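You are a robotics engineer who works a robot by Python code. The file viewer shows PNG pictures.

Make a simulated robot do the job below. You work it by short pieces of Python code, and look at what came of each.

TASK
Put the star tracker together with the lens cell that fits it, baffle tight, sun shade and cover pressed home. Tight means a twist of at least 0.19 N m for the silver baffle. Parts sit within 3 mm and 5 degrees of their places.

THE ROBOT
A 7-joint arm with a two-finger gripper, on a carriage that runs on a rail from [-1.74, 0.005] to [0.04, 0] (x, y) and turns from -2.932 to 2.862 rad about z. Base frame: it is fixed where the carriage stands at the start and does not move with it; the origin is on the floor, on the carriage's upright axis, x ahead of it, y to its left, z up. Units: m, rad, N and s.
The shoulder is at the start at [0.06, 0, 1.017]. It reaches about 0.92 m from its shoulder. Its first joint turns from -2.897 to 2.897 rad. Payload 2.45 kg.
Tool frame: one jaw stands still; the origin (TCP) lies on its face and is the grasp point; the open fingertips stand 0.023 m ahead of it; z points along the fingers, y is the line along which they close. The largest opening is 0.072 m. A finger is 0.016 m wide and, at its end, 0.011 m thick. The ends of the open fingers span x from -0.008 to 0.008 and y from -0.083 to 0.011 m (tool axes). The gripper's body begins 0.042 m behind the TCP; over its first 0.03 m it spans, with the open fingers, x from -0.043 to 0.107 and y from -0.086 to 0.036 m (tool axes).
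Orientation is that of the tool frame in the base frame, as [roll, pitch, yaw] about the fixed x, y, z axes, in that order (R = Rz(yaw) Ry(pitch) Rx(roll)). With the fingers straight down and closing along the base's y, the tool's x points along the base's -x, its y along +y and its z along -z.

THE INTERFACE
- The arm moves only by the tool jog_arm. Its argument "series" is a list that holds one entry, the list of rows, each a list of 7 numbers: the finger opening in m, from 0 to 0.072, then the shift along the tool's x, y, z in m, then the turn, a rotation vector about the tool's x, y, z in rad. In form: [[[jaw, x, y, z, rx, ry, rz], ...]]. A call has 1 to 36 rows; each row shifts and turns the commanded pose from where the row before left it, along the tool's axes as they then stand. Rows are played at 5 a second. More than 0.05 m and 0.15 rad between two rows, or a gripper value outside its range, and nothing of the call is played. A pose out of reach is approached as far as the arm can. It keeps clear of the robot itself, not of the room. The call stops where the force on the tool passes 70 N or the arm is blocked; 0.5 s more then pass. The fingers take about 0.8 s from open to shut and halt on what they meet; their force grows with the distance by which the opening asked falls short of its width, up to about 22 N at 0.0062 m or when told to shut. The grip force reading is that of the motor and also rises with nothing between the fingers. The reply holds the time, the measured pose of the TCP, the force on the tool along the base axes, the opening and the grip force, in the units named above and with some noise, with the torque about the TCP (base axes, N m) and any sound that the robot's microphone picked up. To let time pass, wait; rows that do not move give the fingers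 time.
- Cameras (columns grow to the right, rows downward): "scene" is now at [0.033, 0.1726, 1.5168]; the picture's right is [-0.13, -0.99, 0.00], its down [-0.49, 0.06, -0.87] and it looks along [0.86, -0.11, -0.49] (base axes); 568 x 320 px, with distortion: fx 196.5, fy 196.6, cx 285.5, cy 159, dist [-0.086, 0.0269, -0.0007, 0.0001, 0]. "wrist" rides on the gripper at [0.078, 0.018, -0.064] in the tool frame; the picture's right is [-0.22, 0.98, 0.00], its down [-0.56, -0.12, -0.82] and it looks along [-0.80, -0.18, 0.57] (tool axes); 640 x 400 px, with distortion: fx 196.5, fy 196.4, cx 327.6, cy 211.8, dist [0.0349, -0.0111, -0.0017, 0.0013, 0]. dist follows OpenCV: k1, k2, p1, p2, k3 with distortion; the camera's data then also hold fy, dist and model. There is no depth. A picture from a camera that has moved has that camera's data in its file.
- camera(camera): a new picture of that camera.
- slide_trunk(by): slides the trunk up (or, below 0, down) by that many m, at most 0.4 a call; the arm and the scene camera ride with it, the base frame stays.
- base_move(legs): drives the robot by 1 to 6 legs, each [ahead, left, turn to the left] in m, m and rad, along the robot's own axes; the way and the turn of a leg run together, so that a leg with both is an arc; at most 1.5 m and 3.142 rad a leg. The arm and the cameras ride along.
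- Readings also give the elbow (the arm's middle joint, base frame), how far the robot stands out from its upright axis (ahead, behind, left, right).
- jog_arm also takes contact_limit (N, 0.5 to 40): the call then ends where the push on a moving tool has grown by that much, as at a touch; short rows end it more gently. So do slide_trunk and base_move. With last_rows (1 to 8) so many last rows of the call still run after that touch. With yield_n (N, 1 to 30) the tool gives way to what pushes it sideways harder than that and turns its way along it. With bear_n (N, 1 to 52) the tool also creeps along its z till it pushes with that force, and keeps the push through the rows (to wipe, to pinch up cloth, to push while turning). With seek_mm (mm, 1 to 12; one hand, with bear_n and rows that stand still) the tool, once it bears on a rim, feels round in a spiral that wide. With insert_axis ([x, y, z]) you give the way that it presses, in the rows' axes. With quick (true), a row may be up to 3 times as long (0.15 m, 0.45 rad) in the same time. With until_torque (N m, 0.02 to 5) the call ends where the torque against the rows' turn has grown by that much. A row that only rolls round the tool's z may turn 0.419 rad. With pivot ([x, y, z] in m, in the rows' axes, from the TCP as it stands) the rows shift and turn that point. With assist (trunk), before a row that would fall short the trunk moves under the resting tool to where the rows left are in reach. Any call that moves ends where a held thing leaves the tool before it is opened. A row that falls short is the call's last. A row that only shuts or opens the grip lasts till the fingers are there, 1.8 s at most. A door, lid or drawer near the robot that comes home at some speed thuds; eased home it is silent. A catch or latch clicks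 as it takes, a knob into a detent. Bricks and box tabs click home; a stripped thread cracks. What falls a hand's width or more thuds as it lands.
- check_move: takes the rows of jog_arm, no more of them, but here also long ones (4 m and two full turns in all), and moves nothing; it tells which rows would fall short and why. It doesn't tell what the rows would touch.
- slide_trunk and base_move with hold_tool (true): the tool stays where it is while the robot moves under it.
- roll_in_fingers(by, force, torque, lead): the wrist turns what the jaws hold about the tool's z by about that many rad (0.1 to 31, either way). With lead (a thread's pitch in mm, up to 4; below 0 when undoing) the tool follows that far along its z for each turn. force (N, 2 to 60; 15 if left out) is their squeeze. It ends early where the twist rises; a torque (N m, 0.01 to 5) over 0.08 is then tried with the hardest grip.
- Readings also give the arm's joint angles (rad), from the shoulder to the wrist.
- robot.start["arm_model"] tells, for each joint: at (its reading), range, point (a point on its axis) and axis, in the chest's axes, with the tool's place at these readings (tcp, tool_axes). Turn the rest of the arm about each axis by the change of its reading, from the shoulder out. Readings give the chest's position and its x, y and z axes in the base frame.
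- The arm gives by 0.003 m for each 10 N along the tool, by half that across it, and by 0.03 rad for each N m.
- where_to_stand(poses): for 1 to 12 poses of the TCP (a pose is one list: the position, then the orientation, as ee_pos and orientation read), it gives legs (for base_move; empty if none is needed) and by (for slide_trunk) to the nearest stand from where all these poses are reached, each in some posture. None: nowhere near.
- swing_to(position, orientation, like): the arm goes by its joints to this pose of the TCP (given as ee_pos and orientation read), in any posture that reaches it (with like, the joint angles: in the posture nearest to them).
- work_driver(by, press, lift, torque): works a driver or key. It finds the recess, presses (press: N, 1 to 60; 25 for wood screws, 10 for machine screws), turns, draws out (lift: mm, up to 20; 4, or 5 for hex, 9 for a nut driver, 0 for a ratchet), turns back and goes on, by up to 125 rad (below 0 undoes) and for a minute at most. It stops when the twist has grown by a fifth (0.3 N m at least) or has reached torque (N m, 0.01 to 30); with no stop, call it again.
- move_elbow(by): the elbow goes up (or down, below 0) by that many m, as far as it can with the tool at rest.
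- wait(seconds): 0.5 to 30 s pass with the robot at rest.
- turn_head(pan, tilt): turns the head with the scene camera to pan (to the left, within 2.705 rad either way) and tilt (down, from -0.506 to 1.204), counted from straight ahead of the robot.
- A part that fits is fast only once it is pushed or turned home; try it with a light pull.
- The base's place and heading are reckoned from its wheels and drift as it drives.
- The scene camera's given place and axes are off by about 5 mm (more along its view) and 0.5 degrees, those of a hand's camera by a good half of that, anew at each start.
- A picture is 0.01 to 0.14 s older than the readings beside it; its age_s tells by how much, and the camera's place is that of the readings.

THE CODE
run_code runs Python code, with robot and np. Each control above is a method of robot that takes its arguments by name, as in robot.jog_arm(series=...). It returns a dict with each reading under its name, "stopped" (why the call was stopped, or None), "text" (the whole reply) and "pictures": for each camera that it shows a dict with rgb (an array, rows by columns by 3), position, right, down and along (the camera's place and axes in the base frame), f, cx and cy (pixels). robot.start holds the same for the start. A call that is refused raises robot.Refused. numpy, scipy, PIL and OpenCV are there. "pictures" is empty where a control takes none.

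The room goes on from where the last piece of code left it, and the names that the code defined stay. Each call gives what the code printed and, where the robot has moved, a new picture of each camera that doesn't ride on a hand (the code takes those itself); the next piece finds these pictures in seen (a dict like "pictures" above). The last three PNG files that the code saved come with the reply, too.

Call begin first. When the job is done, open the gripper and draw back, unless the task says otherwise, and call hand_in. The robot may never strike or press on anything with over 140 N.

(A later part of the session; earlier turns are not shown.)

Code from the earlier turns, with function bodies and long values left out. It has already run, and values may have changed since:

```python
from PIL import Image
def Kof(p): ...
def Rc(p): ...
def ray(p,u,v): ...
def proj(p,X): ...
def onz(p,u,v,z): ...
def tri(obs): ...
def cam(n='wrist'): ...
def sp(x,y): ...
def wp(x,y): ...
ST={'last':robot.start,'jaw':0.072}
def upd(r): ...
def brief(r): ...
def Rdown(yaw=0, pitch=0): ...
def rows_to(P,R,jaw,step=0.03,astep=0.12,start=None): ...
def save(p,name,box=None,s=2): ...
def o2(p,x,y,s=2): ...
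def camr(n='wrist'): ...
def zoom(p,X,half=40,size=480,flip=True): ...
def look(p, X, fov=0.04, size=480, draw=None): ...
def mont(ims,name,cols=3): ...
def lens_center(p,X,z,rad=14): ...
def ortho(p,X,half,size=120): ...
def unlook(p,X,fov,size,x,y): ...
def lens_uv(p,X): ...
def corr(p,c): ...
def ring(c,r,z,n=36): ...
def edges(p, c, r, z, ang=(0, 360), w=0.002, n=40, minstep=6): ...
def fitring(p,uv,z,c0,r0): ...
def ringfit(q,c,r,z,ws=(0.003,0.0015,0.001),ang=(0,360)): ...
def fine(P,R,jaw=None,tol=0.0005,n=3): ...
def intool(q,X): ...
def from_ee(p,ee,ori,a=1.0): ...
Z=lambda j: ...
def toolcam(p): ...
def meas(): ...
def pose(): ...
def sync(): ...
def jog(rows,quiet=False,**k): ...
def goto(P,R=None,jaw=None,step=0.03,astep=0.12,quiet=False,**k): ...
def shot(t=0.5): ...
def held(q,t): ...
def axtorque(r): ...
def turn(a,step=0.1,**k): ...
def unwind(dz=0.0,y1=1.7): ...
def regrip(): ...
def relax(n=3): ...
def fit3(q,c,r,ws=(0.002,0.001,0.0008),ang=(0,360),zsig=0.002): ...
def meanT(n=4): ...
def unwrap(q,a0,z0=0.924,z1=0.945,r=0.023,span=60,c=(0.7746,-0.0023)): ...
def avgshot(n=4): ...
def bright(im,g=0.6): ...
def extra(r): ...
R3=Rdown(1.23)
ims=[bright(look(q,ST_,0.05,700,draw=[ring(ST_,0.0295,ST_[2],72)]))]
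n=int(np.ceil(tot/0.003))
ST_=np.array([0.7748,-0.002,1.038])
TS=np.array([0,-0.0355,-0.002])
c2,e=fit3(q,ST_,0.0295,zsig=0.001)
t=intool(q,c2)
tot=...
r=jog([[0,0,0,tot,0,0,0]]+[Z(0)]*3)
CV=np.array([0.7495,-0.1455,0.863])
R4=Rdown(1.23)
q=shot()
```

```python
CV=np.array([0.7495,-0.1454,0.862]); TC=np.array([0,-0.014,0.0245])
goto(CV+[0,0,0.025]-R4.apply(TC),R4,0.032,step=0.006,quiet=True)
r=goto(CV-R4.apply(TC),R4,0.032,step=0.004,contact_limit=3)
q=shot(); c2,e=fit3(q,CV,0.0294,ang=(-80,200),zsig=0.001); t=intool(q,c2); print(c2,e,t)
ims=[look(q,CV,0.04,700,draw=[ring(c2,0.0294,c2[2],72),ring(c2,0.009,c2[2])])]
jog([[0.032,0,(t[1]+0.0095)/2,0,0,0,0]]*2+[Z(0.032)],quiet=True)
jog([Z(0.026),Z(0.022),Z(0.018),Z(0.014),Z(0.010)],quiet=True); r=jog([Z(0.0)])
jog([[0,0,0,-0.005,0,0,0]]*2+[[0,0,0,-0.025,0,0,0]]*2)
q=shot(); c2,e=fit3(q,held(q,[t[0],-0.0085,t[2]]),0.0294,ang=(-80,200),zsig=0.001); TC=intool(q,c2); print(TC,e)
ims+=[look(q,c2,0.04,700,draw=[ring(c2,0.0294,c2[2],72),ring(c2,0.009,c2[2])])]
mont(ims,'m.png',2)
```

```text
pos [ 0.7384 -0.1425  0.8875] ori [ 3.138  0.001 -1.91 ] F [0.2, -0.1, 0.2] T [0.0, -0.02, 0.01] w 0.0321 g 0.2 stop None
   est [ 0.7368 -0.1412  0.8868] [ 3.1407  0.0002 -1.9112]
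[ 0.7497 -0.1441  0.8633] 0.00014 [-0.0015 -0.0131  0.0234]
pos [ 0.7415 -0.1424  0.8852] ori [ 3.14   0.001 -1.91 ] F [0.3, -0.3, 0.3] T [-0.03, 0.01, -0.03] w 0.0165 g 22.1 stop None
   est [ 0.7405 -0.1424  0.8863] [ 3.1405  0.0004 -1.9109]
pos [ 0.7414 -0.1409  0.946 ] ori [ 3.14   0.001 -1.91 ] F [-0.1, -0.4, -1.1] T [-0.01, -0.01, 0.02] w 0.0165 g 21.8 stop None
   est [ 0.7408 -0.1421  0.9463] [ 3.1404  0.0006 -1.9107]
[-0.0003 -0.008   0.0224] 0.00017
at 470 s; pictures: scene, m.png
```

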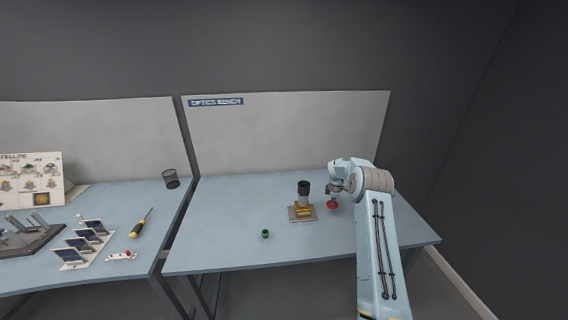

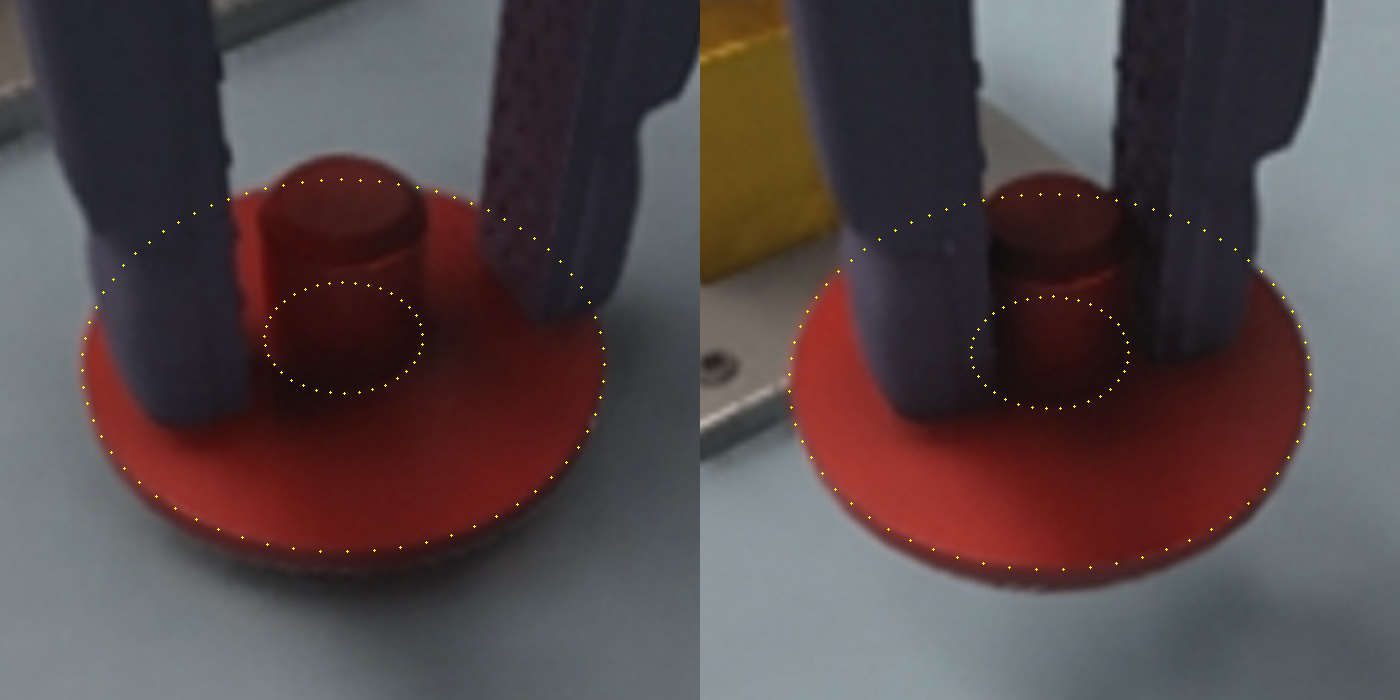

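```python
TC=np.array([-0.0008,-0.0083,0.0232])
goto([0.73,-0.14,1.10],R4,step=0.025,quiet=True)
P=ST_+[0,0,0.035]-R4.apply(TC)
print(robot.check_move(series=[rows_to(P,R4,0)])['text'])
r=goto(P,R4,step=0.02); print(r['joint angles'])
q=shot(); c=held(q,TC); c2,e=fit3(q,c,0.0294,ang=(-80,200),zsig=0.0005); print(c,c2,e)
ims=[bright(look(q,ST_+[0,0,0.015],0.05,700,draw=[ring(c,0.0294,c[2],72),ring(ST_,0.0295,ST_[2],72)]))]
r=goto(ST_+[0,0,0.016]-R4.apply(TC),R4,step=0.004,contact_limit=3)
q=shot(); c=held(q,TC)
ims+=[bright(look(q,ST_+[0,0,0.0],0.05,700,draw=[ring(c,0.0294,c[2],72),ring(ST_,0.0295,ST_[2],72)]))]
mont(ims,'m.png',2)
```

```text
every row is in reach
pos [0.767  0.0005 1.0974] ori [ 3.14  0.   -1.91] F [0.0, 0.1, 0.4] T [0.0, 0.03, -0.01] w 0.0165 g 21.2 stop None
   est [0.7668 0.0001 1.0965] [ 3.1412 -0.     -1.9112]
[0.063, 0.918, 0.166, 0.85, -0.634, 1.655, -1.667]
[ 0.7749 -0.0019  1.0733] [ 0.7746 -0.0022  1.0739] 0.00012
pos [ 0.7663 -0.0001  1.0759] ori [ 3.14   0.001 -1.91 ] F [-0.7, 0.6, 0.0] T [-0.03, 0.04, -0.02] w 0.0165 g 22.1 stop None
   est [ 0.7666 -0.      1.0769] [ 3.1412  0.0002 -1.9112]
at 476 s; pictures: scene, m.png
```

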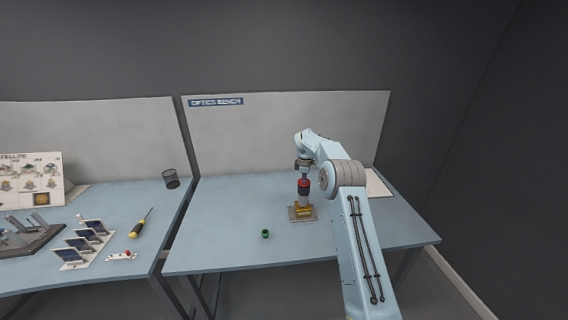

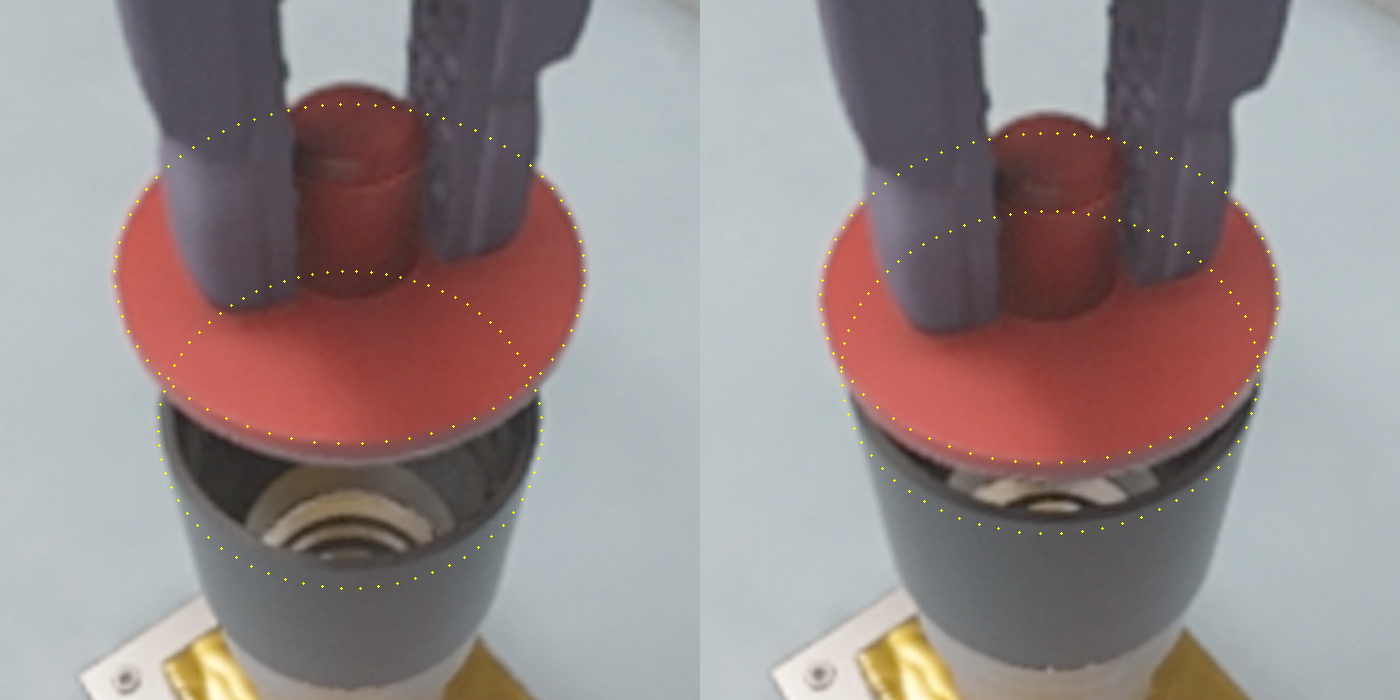

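```python
jog([[0,-0.0006,0,0,0,0,0]],quiet=True)
r=jog([[0,0,0,0.001,0,0,0]]*17,contact_limit=3); print(extra(r))
q=shot(); c=held(q,TC); print(c)
mont([bright(look(q,ST_+[0,0,0.0],0.05,700,draw=[ring(c,0.0294,c[2],72),ring(ST_,0.0295,ST_[2],72)]))],'m.png',1)
```

```text
pos [ 0.7667 -0.0008  1.0674] ori [ 3.14   0.001 -1.91 ] F [0.4, 0.2, 1.2] T [0.0, -0.02, 0.0] w 0.0165 g 22.2 stop stopped in row 12: the force on the tool changed by as much as was asked; the commanded pose now lies on the row's line, as far along as the tool got
   est [ 0.7667 -0.0008  1.0674] [ 3.14   0.001 -1.91 ]
['heard: snap', "stopped in row 12: the force on the tool changed by as much as was asked; the commanded pose now lies on the row's line, as far along as the tool got"]
[ 0.7748 -0.0028  1.0442]
at 480 s; pictures: scene, m.png
```

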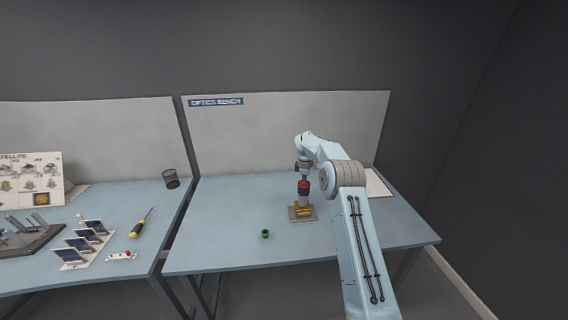

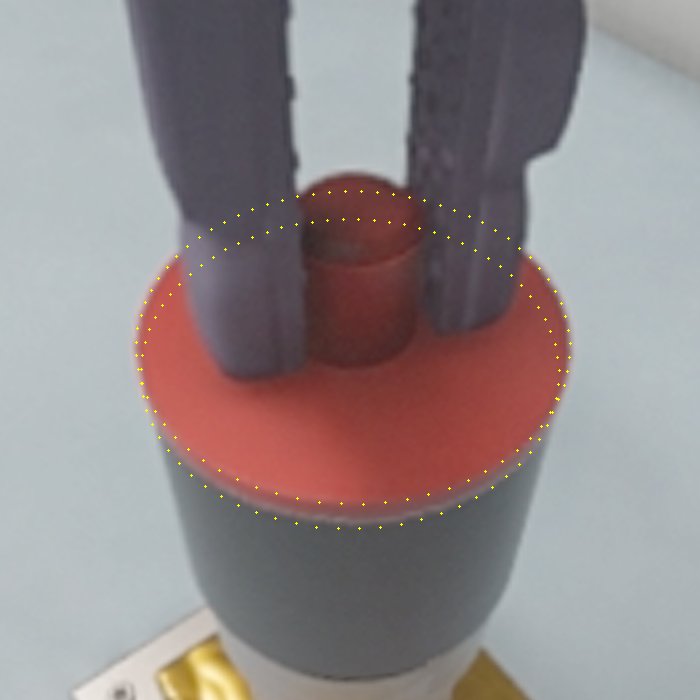

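```python
tot=0
for i in range(14):
    r=jog([[0,0,0,0.0015,0,0,0],Z(0),Z(0),Z(0)],quiet=True); tot+=0.0015
    print(i,r['ee_pos'],r.get('mean force'),r['torque'],r['gripper_width'],extra(r))
    if r['mean force'][2]>21 or r['stopped']: break
for i in range(20):
    d=0.002 if r['mean force'][2]>5 else 0.0007
    r=jog([[0,0,0,-d,0,0,0],Z(0),Z(0),Z(0)],quiet=True)
    print('up',r['ee_pos'],r.get('mean force'),extra(r))
    if r['mean force'][2]<-2.5 or r['stopped'] or r['ee_pos'][2]>1.071: break
r=jog([[0,0,0,0.002,0,0,0]]*2+[Z(0)]*3); print(r['mean force'],extra(r))
```

```text
0 [0.7667, -0.0008, 1.0674] [0.2, -0.24, 2.41] [-0.01, 0.01, -0.03] 0.0165 []
1 [0.7666, -0.0008, 1.0674] [1.17, -0.22, 6.04] [0.02, 0.04, -0.01] 0.0165 []
2 [0.7666, -0.0008, 1.0674] [1.26, -0.19, 7.84] [-0.02, 0.02, 0.0] 0.0165 []
3 [0.7664, -0.0008, 1.0673] [4.08, 0.29, 11.24] [-0.01, -0.08, -0.02] 0.0167 []
4 [0.7665, -0.0008, 1.0673] [1.08, -0.45, 14.76] [0.0, -0.04, -0.04] 0.0165 []
5 [0.7665, -0.0008, 1.0672] [0.86, 0.11, 16.91] [-0.04, -0.04, -0.03] 0.0165 []
6 [0.7665, -0.0008, 1.067] [0.82, -0.11, 19.64] [-0.02, -0.07, 0.0] 0.0165 []
7 [0.7657, -0.0013, 1.0643] [3.52, -0.4, 20.31] [-0.04, -0.07, -0.02] 0.0168 []
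8 [0.7658, -0.0013, 1.0643] [0.99, -1.91, 22.16] [-0.02, -0.02, -0.05] 0.0168 []
up [0.7659, -0.0013, 1.0643] [0.17, -1.61, 19.86] []
up [0.766, -0.0013, 1.0643] [0.1, -1.87, 14.31] []
up [0.766, -0.0013, 1.0643] [-0.15, -1.81, 10.52] []
up [0.7661, -0.0014, 1.0643] [-0.41, -0.4, 7.53] []
up [0.7661, -0.0014, 1.0644] [-0.59, 0.09, 3.41] []
up [0.7661, -0.0014, 1.0644] [-0.67, -0.28, 2.49] []
up [0.7661, -0.0014, 1.0644] [-0.69, 0.1, 2.31] []
up [0.7662, -0.0013, 1.0644] [-0.75, -1.92, 0.39] []
up [0.766, -0.0013, 1.0644] [1.73, -2.38, -2.21] []
up [0.7661, -0.0013, 1.0644] [-0.26, -1.41, -4.38] []
pos [ 0.766  -0.0014  1.0643] ori [-3.141  0.002 -1.909] F [0.1, -0.3, 4.7] T [0.02, 0.06, -0.02] w 0.0166 g 22.1 stop None
   est [ 0.7661 -0.0013  1.0633] [-3.141   0.0011 -1.9092]
[0.05, -0.51, 4.44] []
at 498 s; pictures: scene
```

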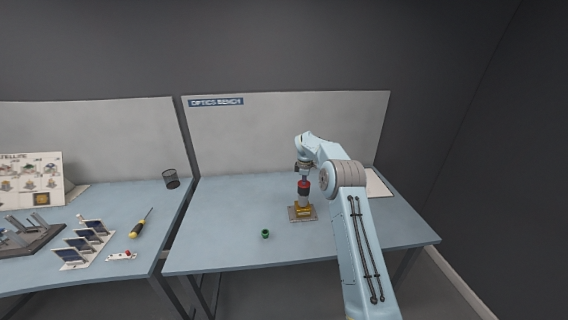

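```python
jog([[0,0,0,-0.002,0,0,0],Z(0),Z(0)],quiet=True)
r=jog([Z(0.024),Z(0.034)],quiet=True); print(extra(r)); r=jog([[0.04,0,0.004,0,0,0,0]]+[[0.04,0,0,-0.01,0,0,0]]*4,quiet=True); print(extra(r))
goto([0.66,0.03,1.11],Rdown(0),0.072,quiet=True)
goto([0.67,0.065,1.03],Rdown(0,-0.45)); q1=shot()
goto([0.64,0.06,1.0],Rdown(0,-0.65)); q2=shot()
ax=[np.c_[np.full(30,0.7746),np.full(30,-0.0023),np.linspace(0.91,1.08,30)]]
mont([bright(look(q1,[0.7746,-0.0023,1.01],0.07,800,draw=ax),0.75),bright(look(q2,[0.7746,-0.0023,0.97],0.12,800,draw=ax),0.75)],'m.png',2)
```

```text
[]
[]
pos [0.6716 0.063  1.0298] ori [-3.14   0.448  3.14 ] F [0.2, 0.3, 0.8] T [0.03, -0.02, 0.01] w 0.0717 g 0.0 stop None
   est [0.6704 0.0645 1.0299] [-3.1412  0.4495  3.1412]
pos [0.6412 0.0595 1.0001] ori [-3.132  0.651 -3.139] F [0.2, -0.2, 0.0] T [0.04, 0.0, -0.02] w 0.0717 g 0.0 stop None
   est [0.6403 0.0599 1.    ] [-3.1392  0.6503 -3.1409]
at 507 s; pictures: scene, m.png
```

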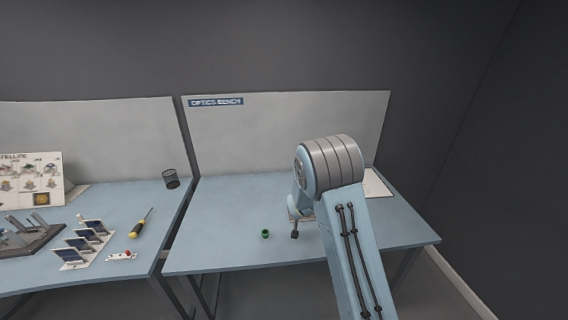

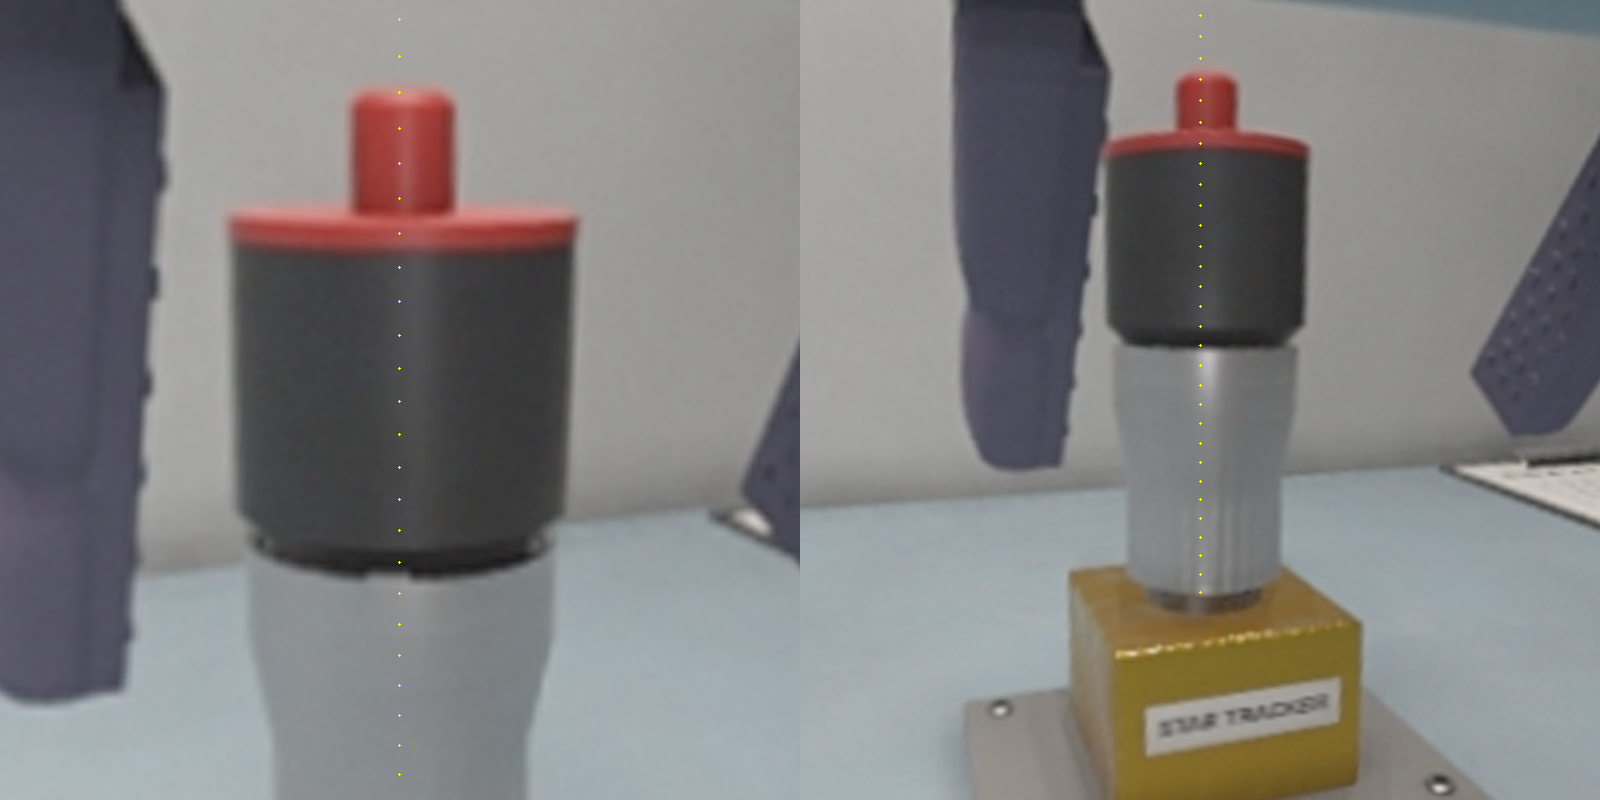

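```python
goto([0.56,0.04,1.10],Rdown(0,-0.2),quiet=True)
goto([0.52,0.05,1.16],Rdown()); q=shot()
print('green',lens_center(q,[0.6555,0.1879,0.884],0.884))
save(q,'v0.png')
goto([0.50,-0.12,1.22],Rdown())
s=cam('scene'); Image.fromarray(s['rgb']).crop((200,140,420,270)).resize((1320,780),Image.LANCZOS).save('s.png')
```

```text
pos [0.5211 0.052  1.1601] ori [-3.139 -0.002 -3.141] F [0.7, 0.4, -0.6] T [0.03, 0.0, -0.01] w 0.0717 g 0.0 stop None
   est [0.5203 0.0505 1.16  ] [-3.1409 -0.0005 -3.1414]
green [0.6552 0.1867 0.884 ]
pos [ 0.4974 -0.1206  1.2213] ori [-3.139 -0.002 -3.141] F [-0.2, 0.2, -0.2] T [-0.01, 0.0, 0.01] w 0.0717 g 0.1 stop None
   est [ 0.4993 -0.1202  1.2203] [-3.1409 -0.0005 -3.1414]
at 512 s; pictures: scene, v0.png, s.png
```

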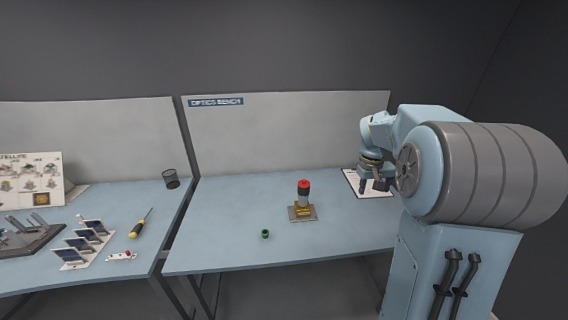

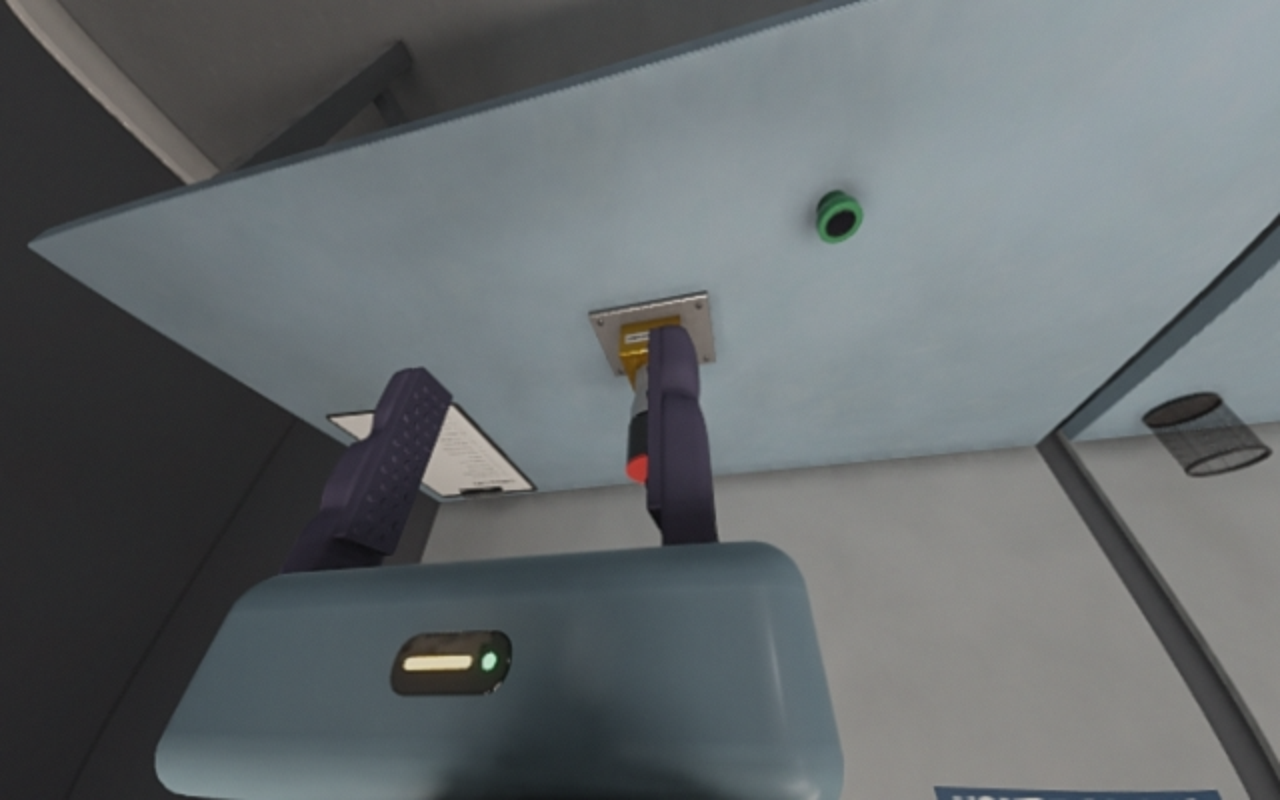

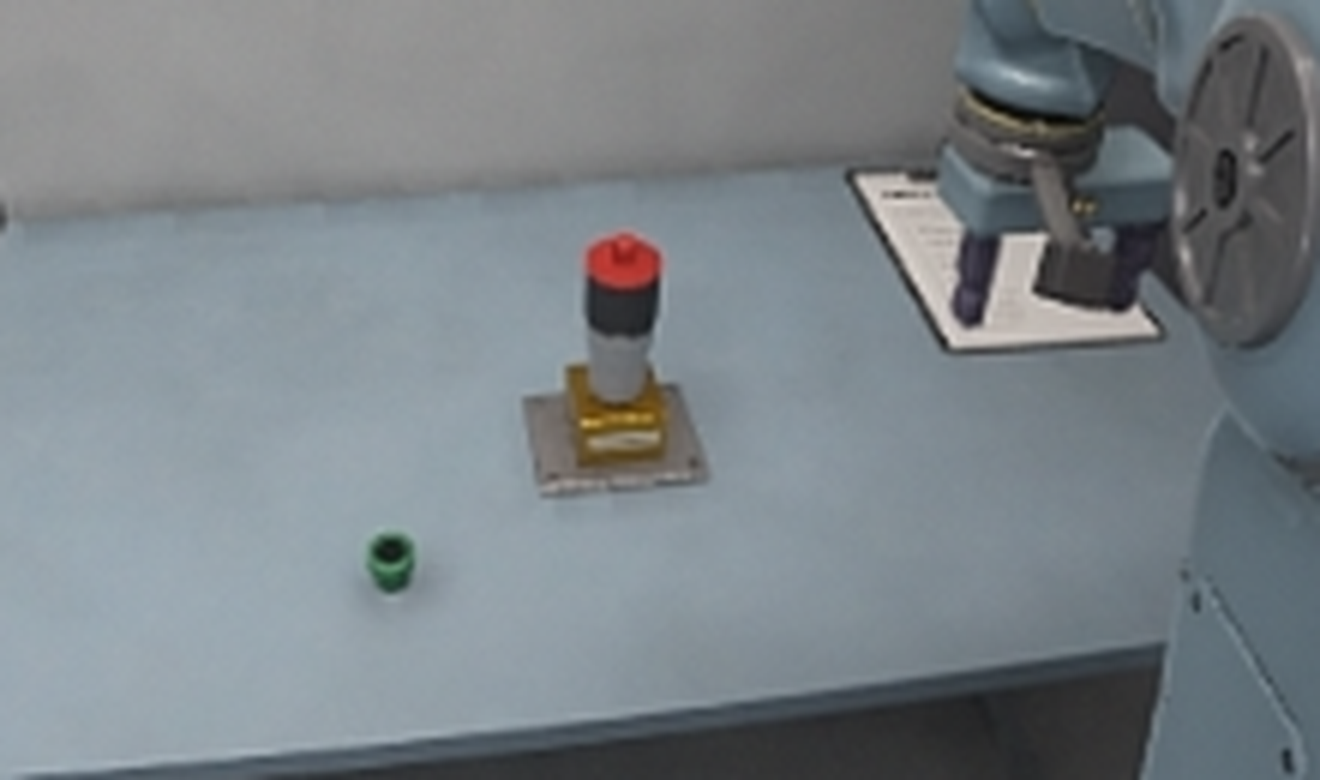

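Request:
hand_in()

```text
Handed in.
```

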